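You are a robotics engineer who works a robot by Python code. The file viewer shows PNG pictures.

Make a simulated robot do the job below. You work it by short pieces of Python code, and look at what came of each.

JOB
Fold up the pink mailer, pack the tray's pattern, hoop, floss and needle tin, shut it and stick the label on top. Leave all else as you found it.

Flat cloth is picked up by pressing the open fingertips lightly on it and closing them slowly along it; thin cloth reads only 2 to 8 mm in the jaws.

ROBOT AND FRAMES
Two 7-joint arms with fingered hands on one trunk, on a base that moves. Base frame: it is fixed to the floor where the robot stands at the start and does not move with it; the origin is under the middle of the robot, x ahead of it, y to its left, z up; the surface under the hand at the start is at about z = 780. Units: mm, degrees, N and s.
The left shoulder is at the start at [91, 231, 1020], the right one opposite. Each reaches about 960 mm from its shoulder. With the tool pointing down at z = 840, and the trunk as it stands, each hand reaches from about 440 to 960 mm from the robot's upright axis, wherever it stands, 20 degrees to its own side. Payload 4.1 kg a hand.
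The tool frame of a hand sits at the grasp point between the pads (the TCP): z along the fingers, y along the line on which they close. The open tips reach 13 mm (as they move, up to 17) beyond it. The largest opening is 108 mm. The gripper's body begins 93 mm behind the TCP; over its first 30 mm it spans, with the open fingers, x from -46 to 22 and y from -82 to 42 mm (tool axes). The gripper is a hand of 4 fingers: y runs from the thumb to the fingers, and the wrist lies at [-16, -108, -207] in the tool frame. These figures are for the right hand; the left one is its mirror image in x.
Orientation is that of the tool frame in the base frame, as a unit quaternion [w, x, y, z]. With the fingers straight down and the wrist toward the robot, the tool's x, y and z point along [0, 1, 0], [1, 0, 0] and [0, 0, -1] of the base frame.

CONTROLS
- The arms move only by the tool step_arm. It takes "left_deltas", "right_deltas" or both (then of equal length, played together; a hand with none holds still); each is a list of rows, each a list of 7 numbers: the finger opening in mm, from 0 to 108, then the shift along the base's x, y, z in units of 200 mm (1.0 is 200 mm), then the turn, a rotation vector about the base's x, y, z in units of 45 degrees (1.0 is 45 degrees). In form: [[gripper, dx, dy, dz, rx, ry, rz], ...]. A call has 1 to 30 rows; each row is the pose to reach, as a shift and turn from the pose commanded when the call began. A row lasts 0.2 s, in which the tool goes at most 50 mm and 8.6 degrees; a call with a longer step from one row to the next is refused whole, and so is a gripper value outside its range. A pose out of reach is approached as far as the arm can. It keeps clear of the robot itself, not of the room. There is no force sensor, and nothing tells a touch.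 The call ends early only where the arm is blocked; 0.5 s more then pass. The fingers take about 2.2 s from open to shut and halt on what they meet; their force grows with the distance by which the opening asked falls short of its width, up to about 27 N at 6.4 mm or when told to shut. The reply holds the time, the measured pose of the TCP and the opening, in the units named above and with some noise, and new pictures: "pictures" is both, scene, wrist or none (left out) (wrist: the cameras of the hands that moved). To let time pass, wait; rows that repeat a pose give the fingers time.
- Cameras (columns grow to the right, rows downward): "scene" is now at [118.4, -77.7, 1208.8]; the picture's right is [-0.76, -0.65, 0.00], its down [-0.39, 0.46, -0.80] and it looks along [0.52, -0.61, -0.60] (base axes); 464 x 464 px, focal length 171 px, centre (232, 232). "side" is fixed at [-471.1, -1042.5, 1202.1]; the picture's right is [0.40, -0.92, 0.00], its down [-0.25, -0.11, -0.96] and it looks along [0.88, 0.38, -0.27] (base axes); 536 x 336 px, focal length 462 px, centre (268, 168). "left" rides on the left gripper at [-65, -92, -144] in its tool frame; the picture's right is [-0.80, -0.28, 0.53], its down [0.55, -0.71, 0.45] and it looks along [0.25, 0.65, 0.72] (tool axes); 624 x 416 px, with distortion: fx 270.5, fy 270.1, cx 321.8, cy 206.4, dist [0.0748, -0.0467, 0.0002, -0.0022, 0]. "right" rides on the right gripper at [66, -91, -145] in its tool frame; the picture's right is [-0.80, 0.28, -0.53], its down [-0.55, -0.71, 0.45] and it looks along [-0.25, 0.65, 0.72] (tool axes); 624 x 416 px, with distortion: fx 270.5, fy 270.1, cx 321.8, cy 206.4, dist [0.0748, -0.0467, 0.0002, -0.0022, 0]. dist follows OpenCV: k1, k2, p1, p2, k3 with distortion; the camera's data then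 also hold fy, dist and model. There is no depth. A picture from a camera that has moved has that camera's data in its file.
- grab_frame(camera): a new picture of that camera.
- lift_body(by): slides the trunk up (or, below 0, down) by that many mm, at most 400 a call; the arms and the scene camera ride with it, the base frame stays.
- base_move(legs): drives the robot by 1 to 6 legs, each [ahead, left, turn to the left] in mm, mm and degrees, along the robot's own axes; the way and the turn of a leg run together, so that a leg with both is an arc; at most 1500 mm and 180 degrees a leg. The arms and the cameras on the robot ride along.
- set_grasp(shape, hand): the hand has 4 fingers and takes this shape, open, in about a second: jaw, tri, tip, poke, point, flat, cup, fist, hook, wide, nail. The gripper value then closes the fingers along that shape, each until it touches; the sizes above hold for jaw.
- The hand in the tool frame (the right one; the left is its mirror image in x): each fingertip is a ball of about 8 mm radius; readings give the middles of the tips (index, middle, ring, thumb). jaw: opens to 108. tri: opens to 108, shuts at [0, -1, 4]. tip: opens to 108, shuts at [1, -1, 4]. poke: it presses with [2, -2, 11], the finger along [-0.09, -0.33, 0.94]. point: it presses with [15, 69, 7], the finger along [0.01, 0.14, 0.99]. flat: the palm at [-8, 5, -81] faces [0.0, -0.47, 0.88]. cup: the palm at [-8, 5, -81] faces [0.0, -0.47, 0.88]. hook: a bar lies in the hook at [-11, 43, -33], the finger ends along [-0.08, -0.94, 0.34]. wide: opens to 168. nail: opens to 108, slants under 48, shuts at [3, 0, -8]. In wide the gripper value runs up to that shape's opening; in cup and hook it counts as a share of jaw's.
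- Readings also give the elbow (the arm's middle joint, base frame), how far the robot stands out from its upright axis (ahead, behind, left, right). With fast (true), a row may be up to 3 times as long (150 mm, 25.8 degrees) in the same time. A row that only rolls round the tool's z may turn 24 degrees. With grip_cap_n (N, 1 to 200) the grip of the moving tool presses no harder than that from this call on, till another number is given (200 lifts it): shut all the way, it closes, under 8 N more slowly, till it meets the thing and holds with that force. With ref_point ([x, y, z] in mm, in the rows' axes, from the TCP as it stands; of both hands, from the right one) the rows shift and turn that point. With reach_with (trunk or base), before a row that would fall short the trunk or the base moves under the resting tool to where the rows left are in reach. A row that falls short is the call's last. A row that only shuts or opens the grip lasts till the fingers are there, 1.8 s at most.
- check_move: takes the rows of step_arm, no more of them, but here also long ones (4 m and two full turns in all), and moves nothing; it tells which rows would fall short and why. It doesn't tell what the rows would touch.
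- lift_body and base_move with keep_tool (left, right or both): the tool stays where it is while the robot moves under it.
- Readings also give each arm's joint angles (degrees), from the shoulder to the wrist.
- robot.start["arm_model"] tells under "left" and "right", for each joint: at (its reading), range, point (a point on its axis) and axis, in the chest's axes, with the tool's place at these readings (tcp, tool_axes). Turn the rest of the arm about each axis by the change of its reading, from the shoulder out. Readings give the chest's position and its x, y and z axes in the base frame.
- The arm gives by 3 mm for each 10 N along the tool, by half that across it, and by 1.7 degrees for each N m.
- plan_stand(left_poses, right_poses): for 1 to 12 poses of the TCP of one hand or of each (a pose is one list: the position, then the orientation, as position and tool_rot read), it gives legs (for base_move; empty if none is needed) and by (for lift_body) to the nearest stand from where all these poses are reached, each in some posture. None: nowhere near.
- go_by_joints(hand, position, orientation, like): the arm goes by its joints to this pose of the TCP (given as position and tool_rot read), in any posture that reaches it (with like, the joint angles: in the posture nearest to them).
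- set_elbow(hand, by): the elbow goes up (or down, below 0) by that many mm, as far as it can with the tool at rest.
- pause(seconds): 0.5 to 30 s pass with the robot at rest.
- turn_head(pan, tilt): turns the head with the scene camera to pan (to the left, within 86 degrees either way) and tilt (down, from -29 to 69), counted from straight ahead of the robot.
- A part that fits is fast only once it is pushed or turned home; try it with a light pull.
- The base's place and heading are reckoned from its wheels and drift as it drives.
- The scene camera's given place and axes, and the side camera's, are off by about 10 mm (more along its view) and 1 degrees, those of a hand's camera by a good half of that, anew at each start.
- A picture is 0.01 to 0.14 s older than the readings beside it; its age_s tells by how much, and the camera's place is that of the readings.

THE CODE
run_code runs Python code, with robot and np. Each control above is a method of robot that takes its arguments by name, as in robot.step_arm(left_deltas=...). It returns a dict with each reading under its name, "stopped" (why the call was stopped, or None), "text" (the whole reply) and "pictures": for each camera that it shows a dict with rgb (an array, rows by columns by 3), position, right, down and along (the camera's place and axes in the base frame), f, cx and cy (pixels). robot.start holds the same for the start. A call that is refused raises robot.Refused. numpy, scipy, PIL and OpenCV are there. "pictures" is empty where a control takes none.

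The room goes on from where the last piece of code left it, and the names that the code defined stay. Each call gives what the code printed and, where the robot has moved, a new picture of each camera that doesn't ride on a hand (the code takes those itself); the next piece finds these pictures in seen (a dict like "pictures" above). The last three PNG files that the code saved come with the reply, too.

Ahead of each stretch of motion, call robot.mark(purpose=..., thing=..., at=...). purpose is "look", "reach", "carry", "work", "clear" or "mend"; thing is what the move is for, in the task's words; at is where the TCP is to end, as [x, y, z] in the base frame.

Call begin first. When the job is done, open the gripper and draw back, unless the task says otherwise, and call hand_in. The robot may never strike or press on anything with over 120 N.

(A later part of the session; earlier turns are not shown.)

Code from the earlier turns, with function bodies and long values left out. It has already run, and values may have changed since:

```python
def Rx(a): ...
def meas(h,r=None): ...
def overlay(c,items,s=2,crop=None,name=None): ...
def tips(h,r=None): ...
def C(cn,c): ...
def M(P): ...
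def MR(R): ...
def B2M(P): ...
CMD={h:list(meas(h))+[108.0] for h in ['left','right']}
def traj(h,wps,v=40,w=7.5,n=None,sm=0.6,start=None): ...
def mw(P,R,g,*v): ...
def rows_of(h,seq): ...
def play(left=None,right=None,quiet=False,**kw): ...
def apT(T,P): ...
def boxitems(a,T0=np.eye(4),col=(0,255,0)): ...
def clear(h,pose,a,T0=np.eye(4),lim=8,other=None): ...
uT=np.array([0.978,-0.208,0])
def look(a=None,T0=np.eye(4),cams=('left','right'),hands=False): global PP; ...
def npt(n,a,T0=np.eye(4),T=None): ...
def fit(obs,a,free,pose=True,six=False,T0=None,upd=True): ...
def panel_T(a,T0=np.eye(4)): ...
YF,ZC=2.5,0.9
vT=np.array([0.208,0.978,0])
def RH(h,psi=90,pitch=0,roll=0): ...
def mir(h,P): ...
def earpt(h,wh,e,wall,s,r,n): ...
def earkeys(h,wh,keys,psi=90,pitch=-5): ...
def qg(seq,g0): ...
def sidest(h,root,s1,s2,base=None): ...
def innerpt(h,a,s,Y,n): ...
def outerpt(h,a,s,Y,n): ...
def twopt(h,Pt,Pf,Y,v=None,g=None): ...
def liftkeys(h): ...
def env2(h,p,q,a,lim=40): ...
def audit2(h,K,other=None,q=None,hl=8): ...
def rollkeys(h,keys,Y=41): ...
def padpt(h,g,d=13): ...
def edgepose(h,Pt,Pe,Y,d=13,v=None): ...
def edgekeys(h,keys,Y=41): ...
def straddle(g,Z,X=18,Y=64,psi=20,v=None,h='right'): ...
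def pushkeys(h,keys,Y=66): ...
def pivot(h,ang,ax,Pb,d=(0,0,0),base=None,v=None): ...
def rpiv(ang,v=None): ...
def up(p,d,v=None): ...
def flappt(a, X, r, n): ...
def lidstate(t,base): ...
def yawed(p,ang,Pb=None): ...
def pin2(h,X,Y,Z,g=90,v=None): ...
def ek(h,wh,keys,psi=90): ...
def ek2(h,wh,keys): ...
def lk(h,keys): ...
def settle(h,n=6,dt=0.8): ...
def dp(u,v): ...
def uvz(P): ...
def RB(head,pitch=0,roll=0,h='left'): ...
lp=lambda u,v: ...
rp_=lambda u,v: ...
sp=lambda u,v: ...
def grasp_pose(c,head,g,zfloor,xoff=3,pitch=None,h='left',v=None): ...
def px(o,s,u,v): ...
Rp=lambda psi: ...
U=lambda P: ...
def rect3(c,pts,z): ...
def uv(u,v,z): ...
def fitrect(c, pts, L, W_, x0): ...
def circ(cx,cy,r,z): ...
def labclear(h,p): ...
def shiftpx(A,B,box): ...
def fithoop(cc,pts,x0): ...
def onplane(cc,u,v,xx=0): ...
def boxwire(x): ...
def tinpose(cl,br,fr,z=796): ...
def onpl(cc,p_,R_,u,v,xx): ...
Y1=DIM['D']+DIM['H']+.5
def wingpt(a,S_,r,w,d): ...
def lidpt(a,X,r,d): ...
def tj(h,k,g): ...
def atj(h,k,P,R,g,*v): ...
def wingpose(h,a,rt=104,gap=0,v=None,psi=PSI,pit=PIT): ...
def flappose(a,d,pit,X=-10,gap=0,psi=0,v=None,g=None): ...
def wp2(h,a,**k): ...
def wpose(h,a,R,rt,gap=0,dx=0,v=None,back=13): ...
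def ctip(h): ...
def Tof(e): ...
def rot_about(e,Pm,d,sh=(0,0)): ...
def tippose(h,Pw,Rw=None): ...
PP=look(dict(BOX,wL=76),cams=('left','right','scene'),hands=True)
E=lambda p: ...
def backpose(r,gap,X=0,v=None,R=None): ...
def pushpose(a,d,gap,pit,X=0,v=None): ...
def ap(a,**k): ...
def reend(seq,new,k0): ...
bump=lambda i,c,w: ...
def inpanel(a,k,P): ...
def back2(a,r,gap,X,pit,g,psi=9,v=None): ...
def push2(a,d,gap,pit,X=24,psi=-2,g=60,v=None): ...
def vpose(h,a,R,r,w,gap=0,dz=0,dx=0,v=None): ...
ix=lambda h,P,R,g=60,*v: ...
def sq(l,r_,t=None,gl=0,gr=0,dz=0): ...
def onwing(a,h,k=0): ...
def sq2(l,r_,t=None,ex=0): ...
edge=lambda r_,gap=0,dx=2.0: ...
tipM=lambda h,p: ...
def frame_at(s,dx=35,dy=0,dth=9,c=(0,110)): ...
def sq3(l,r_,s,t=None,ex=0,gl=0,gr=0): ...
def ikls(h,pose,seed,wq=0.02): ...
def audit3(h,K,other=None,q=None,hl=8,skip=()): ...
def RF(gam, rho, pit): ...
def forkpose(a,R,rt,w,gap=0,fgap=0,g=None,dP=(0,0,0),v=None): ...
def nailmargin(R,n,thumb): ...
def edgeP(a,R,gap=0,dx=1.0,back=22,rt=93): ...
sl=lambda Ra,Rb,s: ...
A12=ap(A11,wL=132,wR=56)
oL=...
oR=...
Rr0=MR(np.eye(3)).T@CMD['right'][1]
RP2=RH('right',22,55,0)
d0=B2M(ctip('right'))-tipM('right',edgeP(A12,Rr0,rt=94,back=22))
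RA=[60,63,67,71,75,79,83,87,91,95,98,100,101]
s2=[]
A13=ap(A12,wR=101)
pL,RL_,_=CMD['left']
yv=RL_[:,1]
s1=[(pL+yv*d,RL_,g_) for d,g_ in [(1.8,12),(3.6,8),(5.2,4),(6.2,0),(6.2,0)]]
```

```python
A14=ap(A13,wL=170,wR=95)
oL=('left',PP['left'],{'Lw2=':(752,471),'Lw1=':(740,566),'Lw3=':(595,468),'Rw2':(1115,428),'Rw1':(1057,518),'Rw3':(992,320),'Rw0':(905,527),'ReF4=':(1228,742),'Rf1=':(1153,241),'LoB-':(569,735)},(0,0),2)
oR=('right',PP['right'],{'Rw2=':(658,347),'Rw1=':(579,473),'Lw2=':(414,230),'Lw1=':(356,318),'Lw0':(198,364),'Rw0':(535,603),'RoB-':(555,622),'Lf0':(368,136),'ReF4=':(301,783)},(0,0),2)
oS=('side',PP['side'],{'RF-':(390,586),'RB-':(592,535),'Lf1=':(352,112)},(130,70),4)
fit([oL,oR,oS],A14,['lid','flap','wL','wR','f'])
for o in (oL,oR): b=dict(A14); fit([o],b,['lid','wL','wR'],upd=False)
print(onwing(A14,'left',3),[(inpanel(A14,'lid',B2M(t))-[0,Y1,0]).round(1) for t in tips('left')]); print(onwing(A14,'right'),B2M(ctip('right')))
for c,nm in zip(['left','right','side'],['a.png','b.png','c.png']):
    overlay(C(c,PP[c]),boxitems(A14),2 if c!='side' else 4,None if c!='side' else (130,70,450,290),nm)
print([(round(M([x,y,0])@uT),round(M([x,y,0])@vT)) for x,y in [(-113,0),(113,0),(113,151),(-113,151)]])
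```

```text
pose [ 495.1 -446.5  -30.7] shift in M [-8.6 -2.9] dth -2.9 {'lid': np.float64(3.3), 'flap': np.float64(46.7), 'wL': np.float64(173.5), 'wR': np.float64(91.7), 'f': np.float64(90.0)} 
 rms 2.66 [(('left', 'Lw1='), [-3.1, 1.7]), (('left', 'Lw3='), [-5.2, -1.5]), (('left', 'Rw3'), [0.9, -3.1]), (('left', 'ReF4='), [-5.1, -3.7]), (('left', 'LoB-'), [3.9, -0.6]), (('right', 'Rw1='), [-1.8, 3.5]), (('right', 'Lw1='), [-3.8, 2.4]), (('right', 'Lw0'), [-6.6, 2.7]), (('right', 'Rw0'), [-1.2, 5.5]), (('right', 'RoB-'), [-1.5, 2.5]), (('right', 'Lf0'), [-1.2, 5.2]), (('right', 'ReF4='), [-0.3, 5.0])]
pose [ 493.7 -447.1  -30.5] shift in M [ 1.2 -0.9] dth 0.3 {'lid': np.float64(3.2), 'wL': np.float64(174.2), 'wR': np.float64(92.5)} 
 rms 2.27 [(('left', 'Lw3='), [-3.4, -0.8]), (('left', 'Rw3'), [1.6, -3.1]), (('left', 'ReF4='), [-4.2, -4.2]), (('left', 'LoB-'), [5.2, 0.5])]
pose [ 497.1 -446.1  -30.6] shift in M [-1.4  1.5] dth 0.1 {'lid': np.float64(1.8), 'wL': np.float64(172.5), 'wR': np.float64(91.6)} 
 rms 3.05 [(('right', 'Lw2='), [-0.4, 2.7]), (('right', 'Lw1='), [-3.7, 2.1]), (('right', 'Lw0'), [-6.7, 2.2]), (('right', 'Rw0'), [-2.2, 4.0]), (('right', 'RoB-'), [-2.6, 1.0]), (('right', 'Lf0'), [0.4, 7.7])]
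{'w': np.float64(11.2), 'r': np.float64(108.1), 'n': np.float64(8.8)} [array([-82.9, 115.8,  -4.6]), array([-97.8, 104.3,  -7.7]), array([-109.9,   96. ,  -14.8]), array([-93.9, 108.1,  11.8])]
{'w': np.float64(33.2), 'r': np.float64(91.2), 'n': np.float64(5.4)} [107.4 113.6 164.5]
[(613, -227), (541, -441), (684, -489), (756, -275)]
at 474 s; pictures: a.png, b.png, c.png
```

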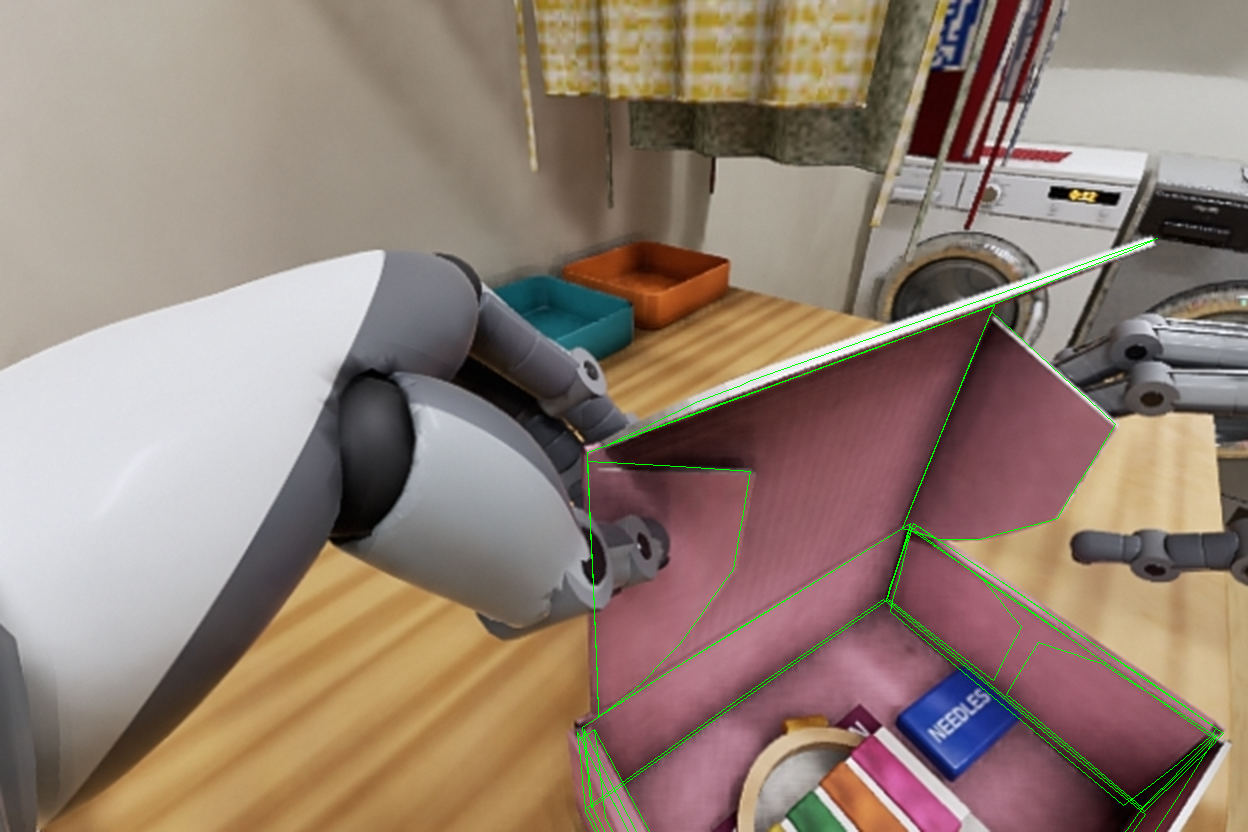

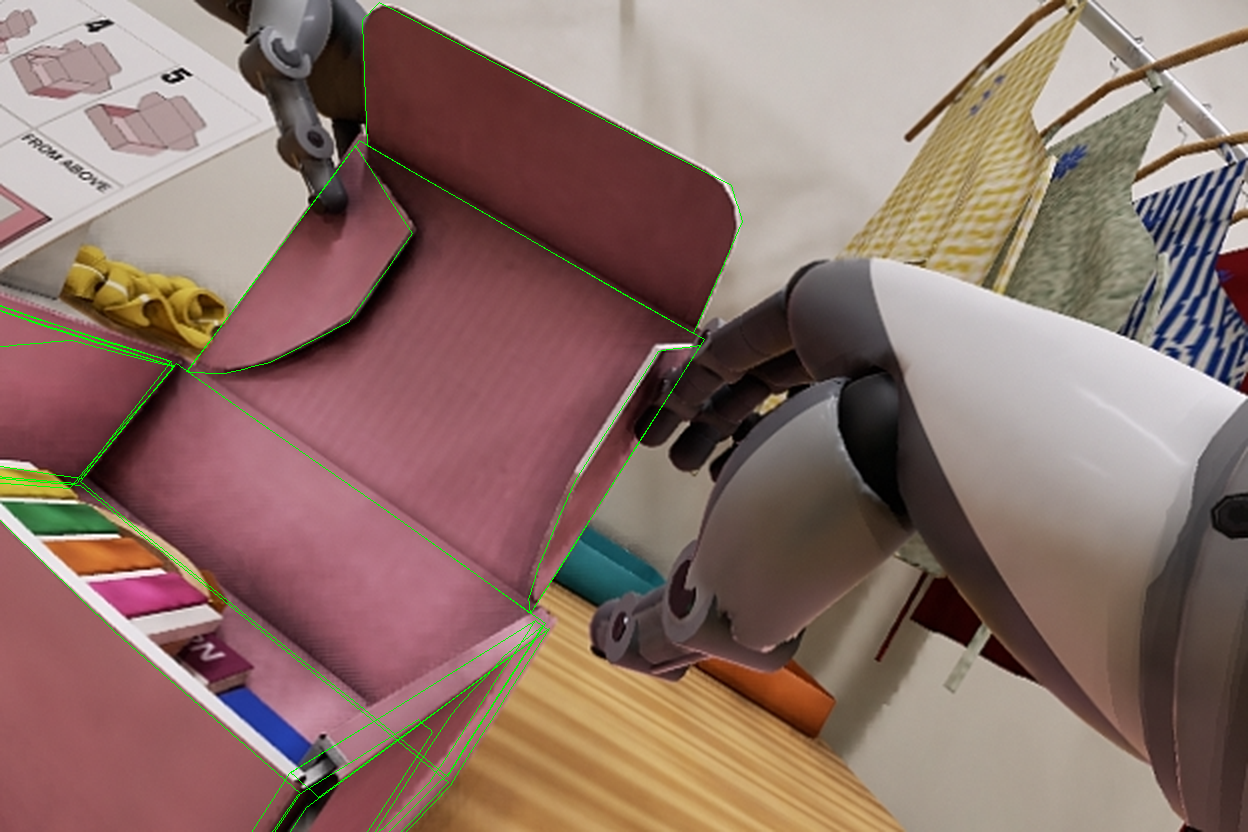

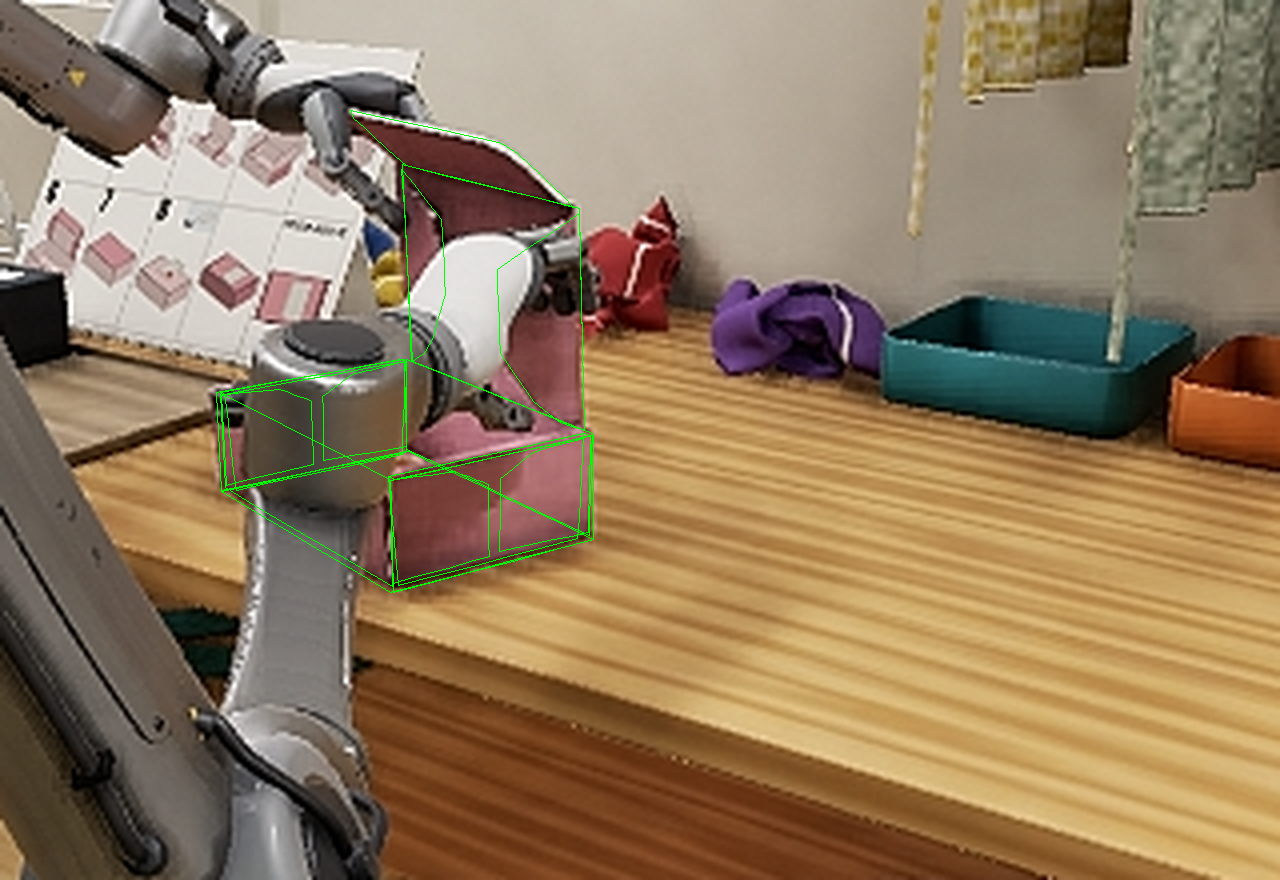

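```python
TH0=A14['lid']; HL=apT(panel_T(A14)['b'],np.array([0,Y1,ZC])); print('hinge',HL)
tl=tips('left'); errL=meas('left')[0]-CMD['left'][0]
PM=B2M((tl[3]+(tl[0]+tl[1])/2)/2-errL); PL0=tuple(CMD['left']); Rl0=MR(np.eye(3)).T@PL0[1]; offL=Rl0.T@(PM-B2M(PL0[0])); print(PM,offL)
PRt=B2M(ctip('right')); Rr0=MR(np.eye(3)).T@CMD['right'][1]
def Lpose(th,bias=3,k=0.7,g=0,dP=(0,0,0)):
    d=PM-HL; d[1:]*=1-bias/np.linalg.norm(d[1:]); P=HL+Rx(th-TH0)@d+np.array(dP,float); R=Rx(k*(th-TH0))@Rl0
    return mw(P-R@offL,R,g)
def Rpose(th,dx=-5,k=0.0,dr=3):
    d=PRt-HL+[dx,0,dr]; return ix('right',HL+Rx(th-TH0)@d,Rx(k*(th-TH0))@Rr0)
A15=ap(A14,wR=100,f=87)
K=[(Lpose(t),ap(A15,lid=t)) for t in (10,25,40,55,62,70)]; audit3('left',K,hl=14,skip=('lid','wL'))
K=[(Rpose(t,k=-0.15),ap(A15,lid=t)) for t in (10,25,40,50,57)]; audit3('right',K,hl=14,skip=('wR',))
```

```text
hinge [  0.  150.9  71.7]
[-89.7 145.8 180.1] [ 0.1 -0.   1.9]
[-91. 133. 177.] 0 [80, 43, -116, 55, 32, 42, 101]  {} {'flap/index': 10.9}
[-91. 107. 169.] 0 [72, 51, -101, 68, 32, 33, 83]  {} {'flap/index': 13.5}
[-91.  83. 154.] 0 [61, 53, -87, 75, 33, 31, 66]  {} {}
[-91.  64. 134.] 0 [51, 52, -78, 76, 33, 34, 52]  {} {}
[-91.  57. 123.] 0 [48, 51, -75, 75, 33, 37, 46]  {} {}
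[-91.  51. 110.] 0 [44, 48, -73, 73, 33, 42, 40]  {'tray/fore': 23} {}
[121.  83. 134.] 60 [17, 14, -36, 95, -57, -35, 76]  {} {}
[121.  60. 119.] 60 [15, 13, -38, 97, -56, -37, 74]  {} {}
[121.  42.  99.] 60 [13, 13, -39, 98, -56, -38, 75]  {} {'eFR/thumb': 11.5, 'sR/thumb': 8.6, 's1R/thumb': 9.2}
[121.  33.  84.] 60 [11, 12, -40, 97, -57, -38, 75]  {} {'eFR/thumb': 11.5, 'sR/thumb': 8.6}
[121.  29.  72.] 60 [10, 12, -40, 97, -57, -37, 76]  {} {'f/thumb': 13.1, 'eFR/thumb': 11.5, 'sR/thumb': 8.6}
at 474 s; pictures: none, as the robot has not moved
```

```python
TS=[3.3,4.5,7,10,13.5,17,20.5,24,27.5,31,34,36.5,38]
s1=[Lpose(t,bias=min(3,1.2*(i+1))) for i,t in enumerate(TS)]; s2=[Rpose(t,dx=-min(5,2*(i+1)),k=-0.15,dr=min(2,0.5*i)) for i,t in enumerate(TS)]
robot.mark(purpose='work',thing='pink mailer lid',at=[float(x) for x in s1[-1][0]])
play(left=s1,right=s2)
A16=ap(A15,lid=38); look(A16,cams=('left','right','side'))
```

```text
left M [-91.4  85.1 160.9] err [-0.5 -1.1  4.1] rot 0.5 gap 8.2 q [63, 54, -89, 75, 34, 31, 68] elb [-293. -375.  362.]
right M [121.9  44.5 103.2] err [ 1.  -0.1  1.9] rot 0.2 gap 60.8 q [13, 12, -39, 98, -56, -38, 74] elb [ 503. -337.   67.]
at 477 s; pictures: scene, side, a.png, b.png, c.png
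```

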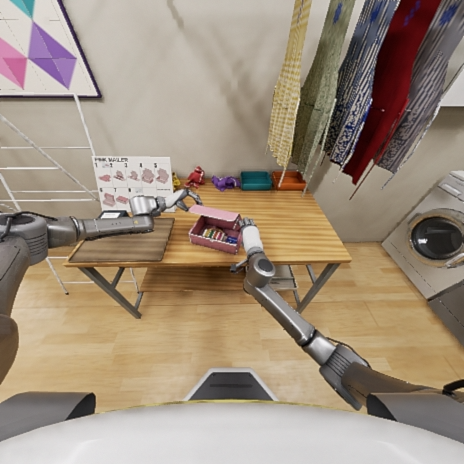

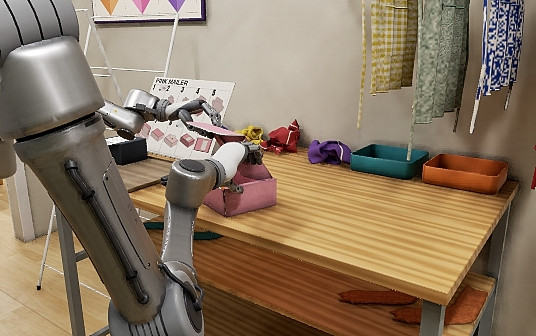

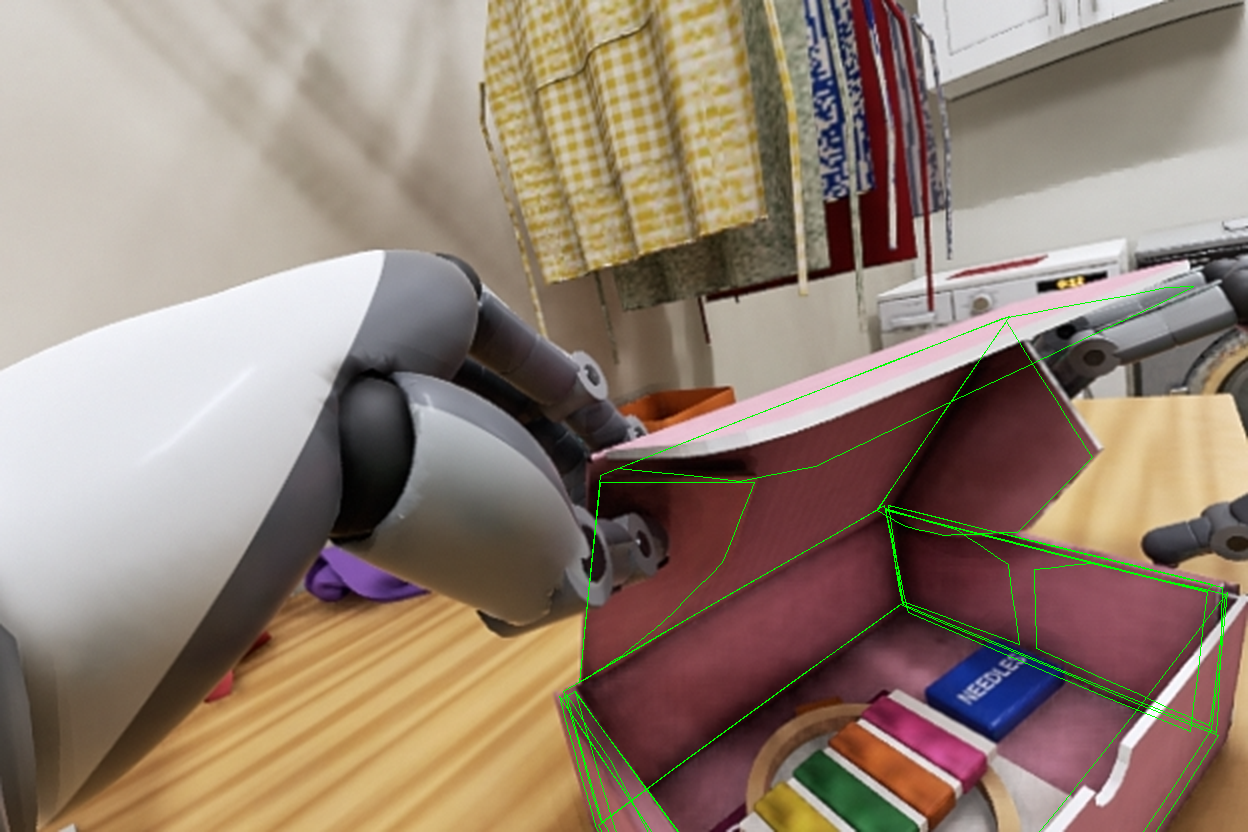

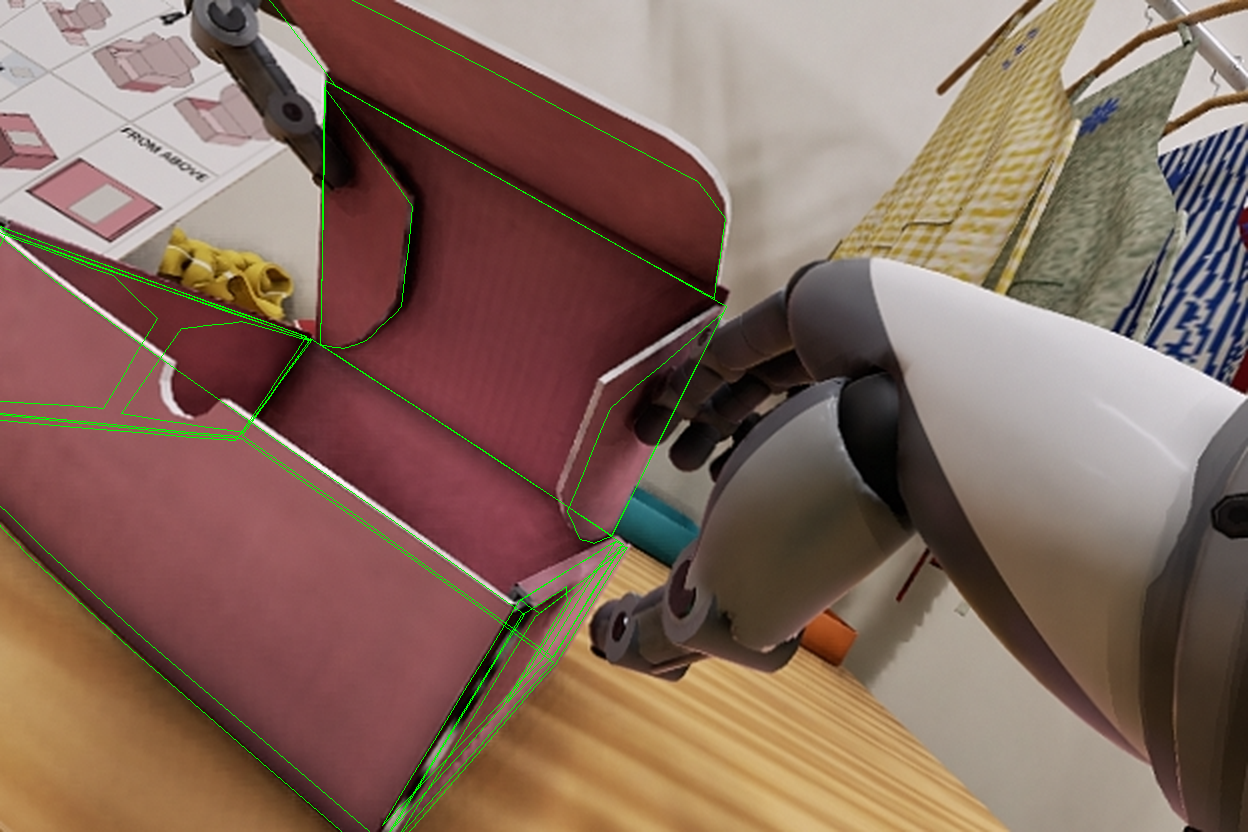

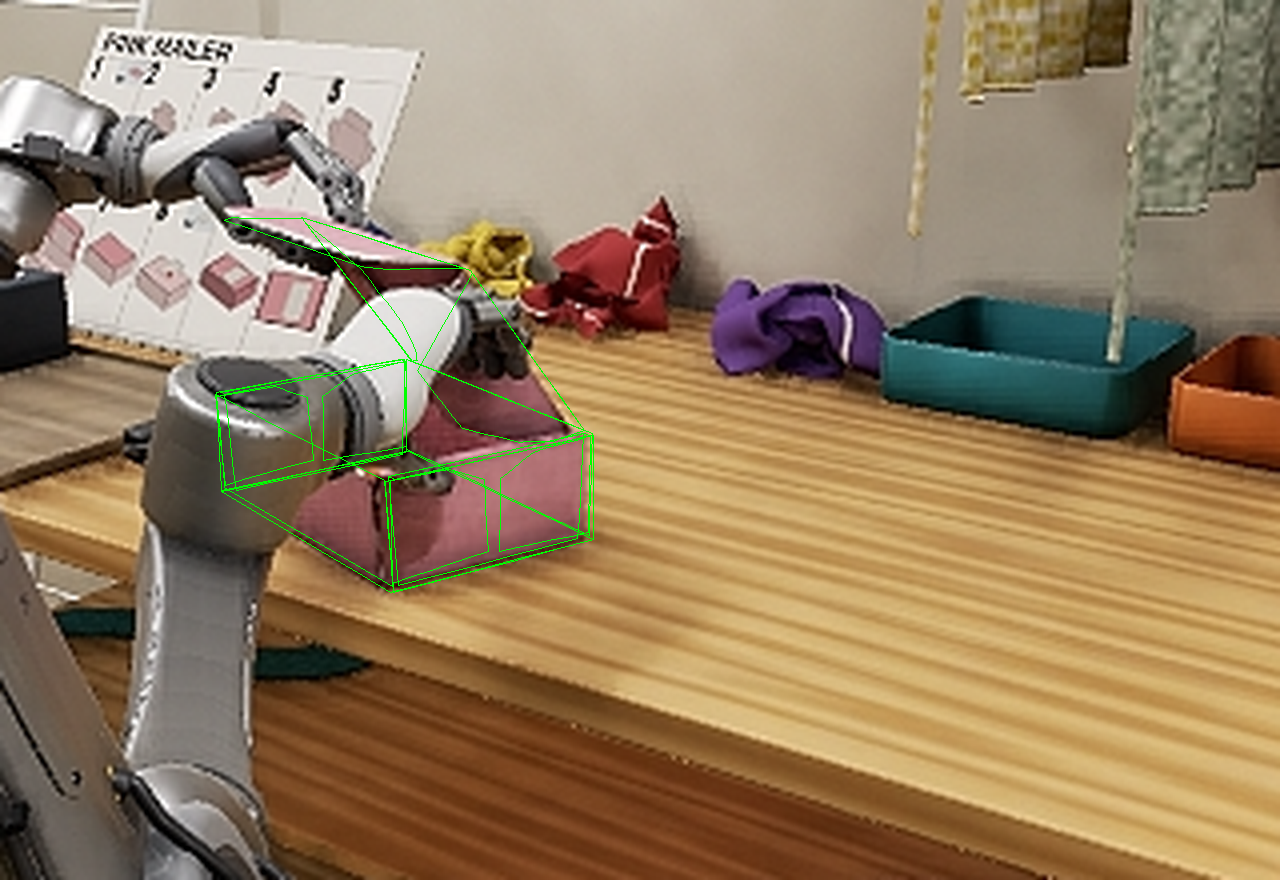

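```python
TS=[40,43,46.5,50,53,55.5,57]
s1=[Lpose(t,bias=max(1,3-0.5*(i+1)),k=0.7) for i,t in enumerate(TS)]; s2=[Rpose(t,dx=-5+min(2,0.4*i),k=-0.15,dr=2+0.4*i) for i,t in enumerate(TS)]
robot.mark(purpose='work',thing='pink mailer lid',at=[float(x) for x in s1[-1][0]])
play(left=s1,right=s2)
A16=ap(A15,lid=56); look(A16,cams=('left','right','side'))
```

```text
left M [-93.   59.6 134.8] err [-2.1 -0.8  2.6] rot 0.6 gap 7.4 q [50, 53, -77, 78, 35, 34, 49] elb [-293. -410.  301.]
right M [125.1  26.5  73.5] err [ 2.1 -1.1  0.3] rot 0.3 gap 60.4 q [10, 12, -40, 97, -57, -38, 76] elb [ 510. -357.   65.]
at 479 s; pictures: scene, side, a.png, b.png, c.png
```

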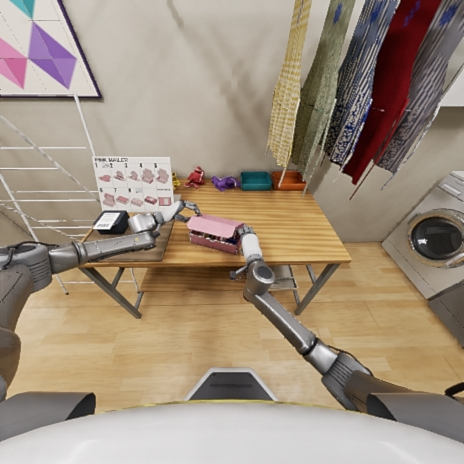

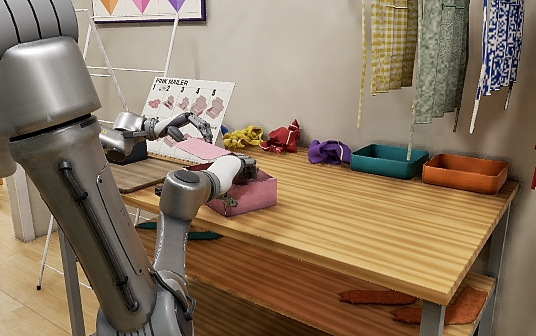

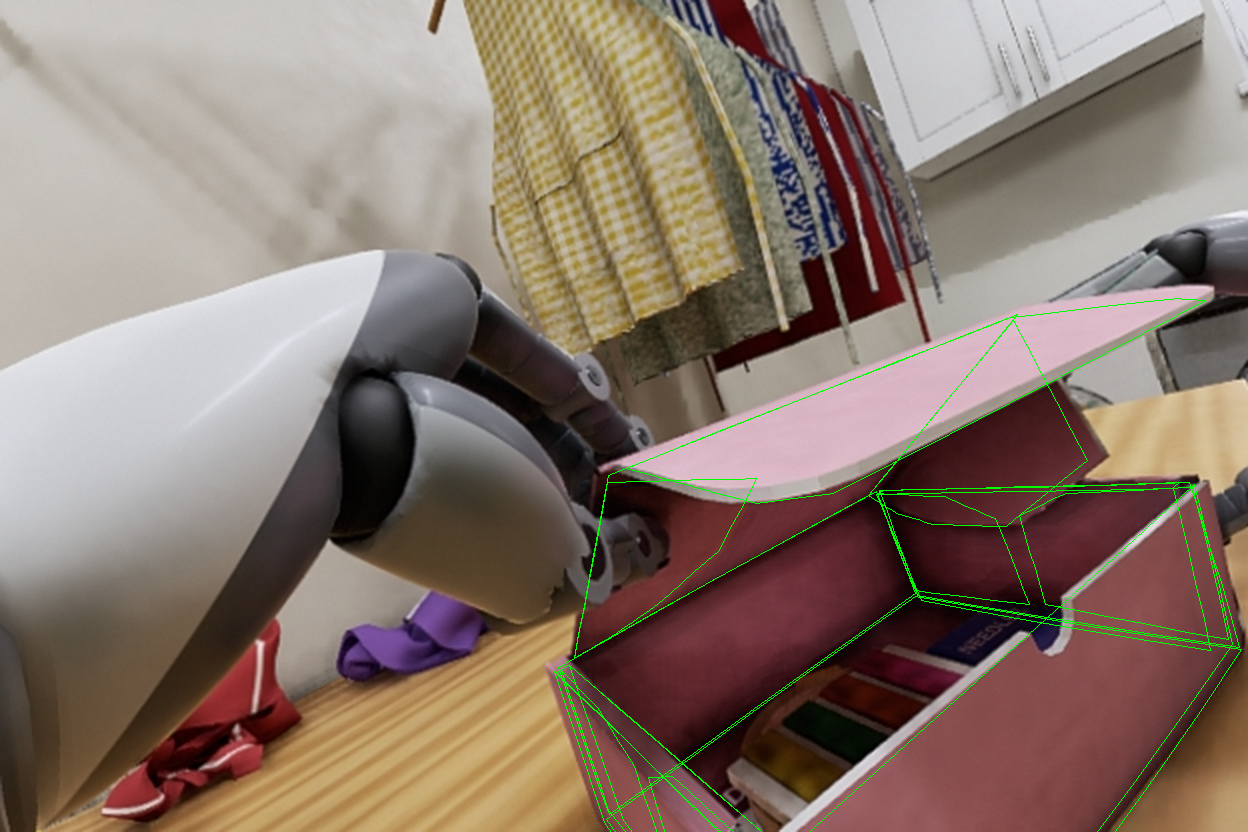

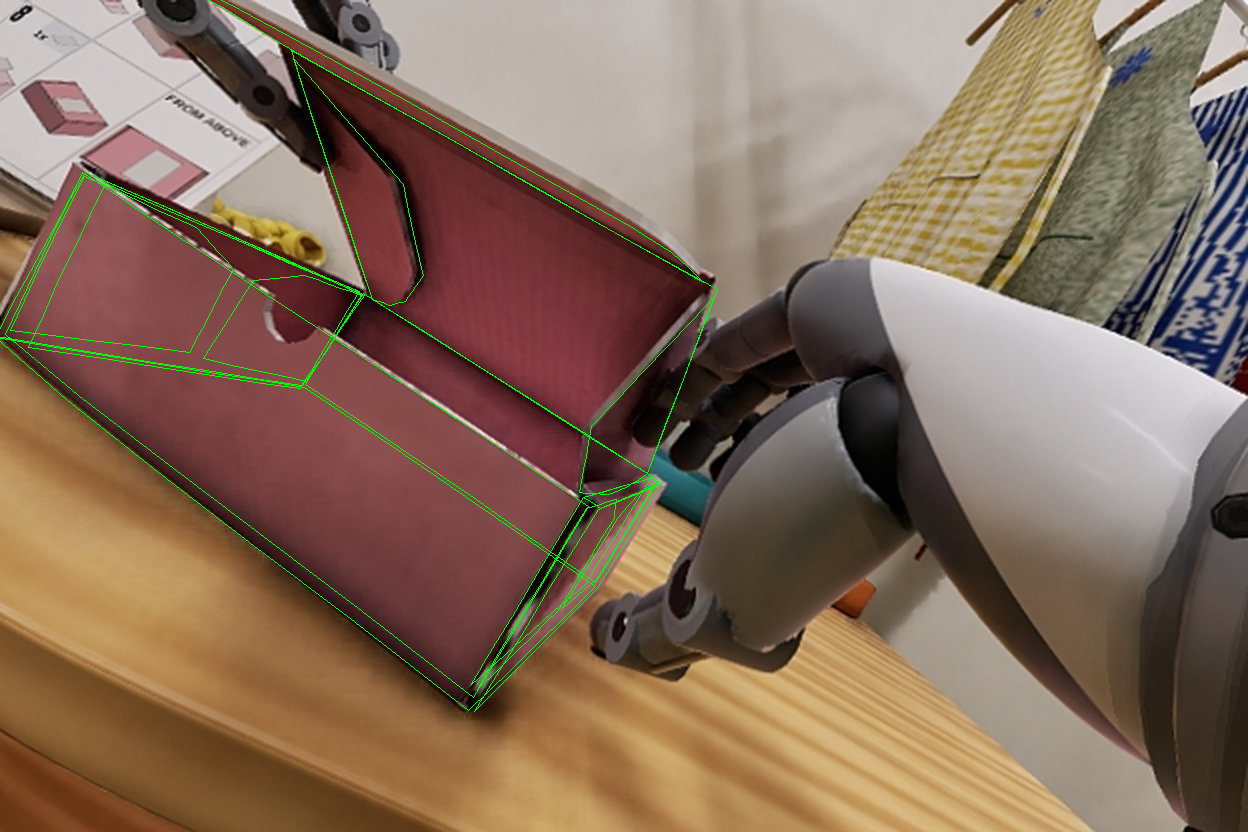

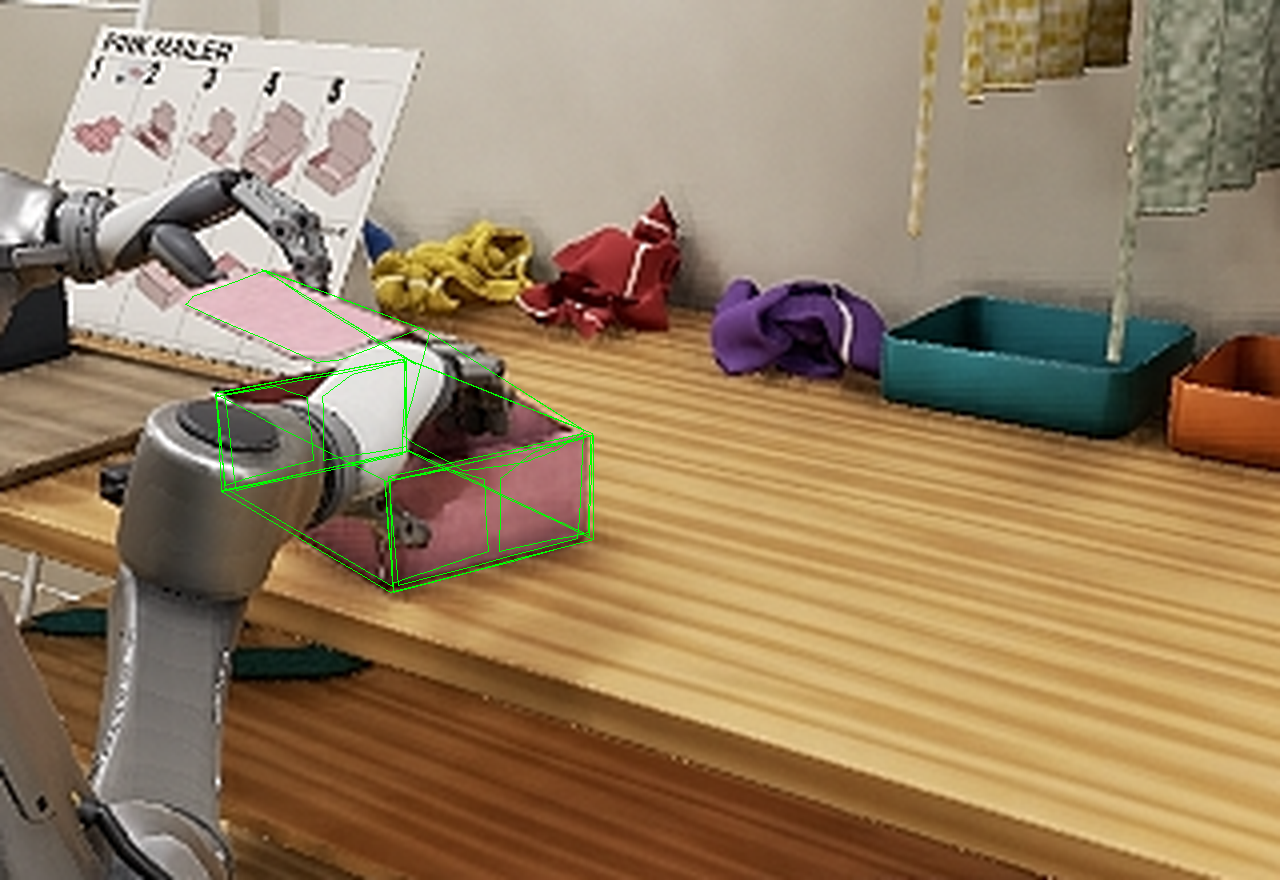

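```python
A16=ap(A15,lid=55.5,wR=90,flap=47)
def fpush(a,d,X,R,gap=0,g=60,v=None):
    """middle finger at X, d on the flap; the nearest of the three tips (nail included) touches"""
    n=-panel_T(a)['flap'][:3,2]; offs=[R@(t-tj('right','middle',g)) for t in (tj('right','index',g),tj('right','middle',g),tj('right','middle',g)+[-18.3,0,-4])]
    dd=R.T@(-n); sup=max(8.2,5.5*abs(dd[0])+11*(dd@np.array([0,0.25,0.97])))
    return atj('right','middle',flappt(a,X,d,sup+gap-min(o@n for o in offs)),R,g,*([v] if v else []))
RQ=RH('right',20,48,0)
for XP in (-62,):
    K=[]
    for t,f,d in [(55.5,47,43),(55.5,70,43),(55.5,90,43),(56,103,42),(62,104,41),(68,103,40),(70,100,38)]:
        a=ap(A16,lid=t,flap=f); K.append((fpush(a,d,XP,RQ),a))
    q=None
    for p,a in K: q=audit3('right',[(p,a)],q=q,hl=14,other=Lpose(a['lid']+1.5,bias=0))
for t,f in [(55.5,103),(68,103),(71,100)]: audit3('left',[(Lpose(t+1.5,bias=0),ap(A16,lid=t,flap=f))],hl=14,skip=('lid','wL'))
for t,f in [(56,103),(62,104),(66,104),(68,103),(70,100)]: print(t,f,flappt(ap(A16,lid=t,flap=f),0,65,0).round(1))
print(npt('Rn',A16),npt('Rn-',A16))
```

```text
[-62. -39. 131.] 60 [21, -12, -47, 80, -68, -55, 73]  {} {'flap/index': -0.6, 'flap/middle': -1.2, 'flap/ring': 0.6}
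[-62. -37. 116.] 60 [21, -12, -48, 78, -70, -54, 76]  {} {'flap/index': 3.9, 'flap/middle': 0.6, 'flap/ring': 0.8}
[-62. -32. 104.] 60 [21, -11, -48, 76, -71, -53, 78]  {} {'flap/index': 8.4, 'flap/middle': 3.3, 'flap/ring': 2.1}
[-62. -26.  96.] 60 [22, -11, -47, 74, -71, -53, 80]  {} {'flap/index': 10.6, 'flap/middle': 4.5, 'flap/ring': 2.4}
[-62. -30.  81.] 60 [21, -10, -48, 72, -73, -52, 83]  {} {'flap/index': 11.3, 'flap/middle': 4.8, 'flap/ring': 2.3, 'OTHER/index': 13.6}
[-62. -33.  67.] 60 [21, -10, -49, 71, -74, -52, 86]  {} {'f/index': 11.9, 'f/middle': 11.3, 'f/ring': 14.0, 'flap/index': 11.7, 'flap/middle': 5.0, 'flap/ring': 2.2, 'OTHER/index': 13.6}
[-62. -35.  65.] 60 [21, -10, -49, 70, -75, -53, 87]  {} {'f/index': 10.7, 'f/middle': 9.2, 'f/ring': 11.5, 'flap/index': 11.6, 'flap/middle': 5.0, 'flap/ring': 2.2, 'OTHER/index': 13.8}
[-91.  60. 133.] 0 [50, 52, -78, 76, 34, 35, 49]  {} {'flap/thumb': 5.2}
[-91.  49. 112.] 0 [45, 49, -74, 73, 34, 43, 40]  {'tray/fore': 27} {'flap/thumb': 4.7}
[-91.  47. 106.] 0 [44, 48, -74, 71, 34, 45, 38]  {'table/fore': 38, 'tray/fore': 16} {'flap/thumb': 5.4}
56 103 [ 0.   8.6 95.2]
62 104 [ 0.   8.  79.8]
66 104 [ 0.   7.8 69.8]
68 103 [ 0.   6.8 65.1]
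70 100 [ 0.   3.8 60.7]
[11.3 -0.4 71.1] [11.3 -2.1 71.1]
at 479 s; pictures: none, as the robot has not moved
```

```python
XP=-62; Rr1=MR(np.eye(3)).T@CMD['right'][1]; P0=B2M(ctip('right')); print(P0)
WR=[ix('right',P0+[14,-3,3],Rr1,60,8),ix('right',[135,15,125],Rr1,60,22),ix('right',[128,-25,172],sl(Rr1,RQ,0.4),60,32),ix('right',[40,-30,182],RQ),up(fpush(A16,44,XP+20,RQ,16),[0,-4,0]),fpush(A16,44,XP,RQ,7)+(16,)]
tR=traj('right',WR); print(len(tR))
for p in tR: print(tipM('right',p).round(),{str(k):v for k,v in clear('right',p,A16,lim=10,other=tuple(CMD['left'])).items()})
print(robot.check_move(right_deltas=rows_of('right',tR))['text'][:40])
```

```text
[104.4  50.5  99.1]
14
[108.  50. 100.] {'wR/index': -5.7}
[114.  48. 102.] {'wR/index': 0.6}
[122.  40. 108.] {'wR/index': 8.2}
[129.  26. 118.] {}
[132.   9. 134.] {}
[129. -10. 154.] {}
[115. -23. 170.] {}
[ 83. -27. 177.] {}
[ 47. -29. 180.] {}
[  9. -28. 179.] {}
[-27. -25. 175.] {}
[-57. -23. 171.] {}
[-73. -19. 166.] {'flap/index': 9.5, 'flap/middle': 8.9}
[-80. -18. 163.] {'flap/index': 6.4, 'flap/middle': 5.8, 'flap/ring': 7.6}
every row is in reach
right fingertips a
at 479 s; pictures: scene, side
```

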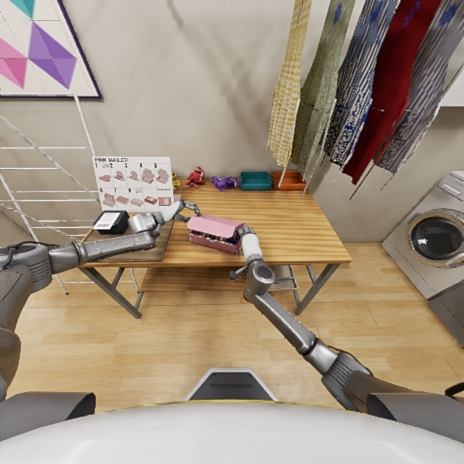

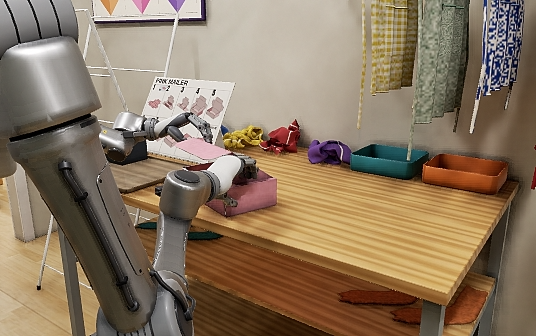

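```python
robot.mark(purpose='reach',thing='pink mailer front flap',at=[float(x) for x in tR[-1][0]])
play(right=tR)
look(A16,cams=('left','right','side'))
```

```text
left M [-91.8  59.4 134.5] err [-1.  -1.1  2.3] rot 0.5 gap 7.3 q [50, 53, -77, 78, 35, 34, 49] elb [-297. -408.  299.]
right M [-62.1 -42.2 137.2] err [-0.4 -0.8 -0.5] rot 0.3 gap 61.2 q [34, -2, -63, 84, -53, -72, 81] elb [ 359. -269.  120.]
at 483 s; pictures: scene, side, a.png, b.png, c.png
```

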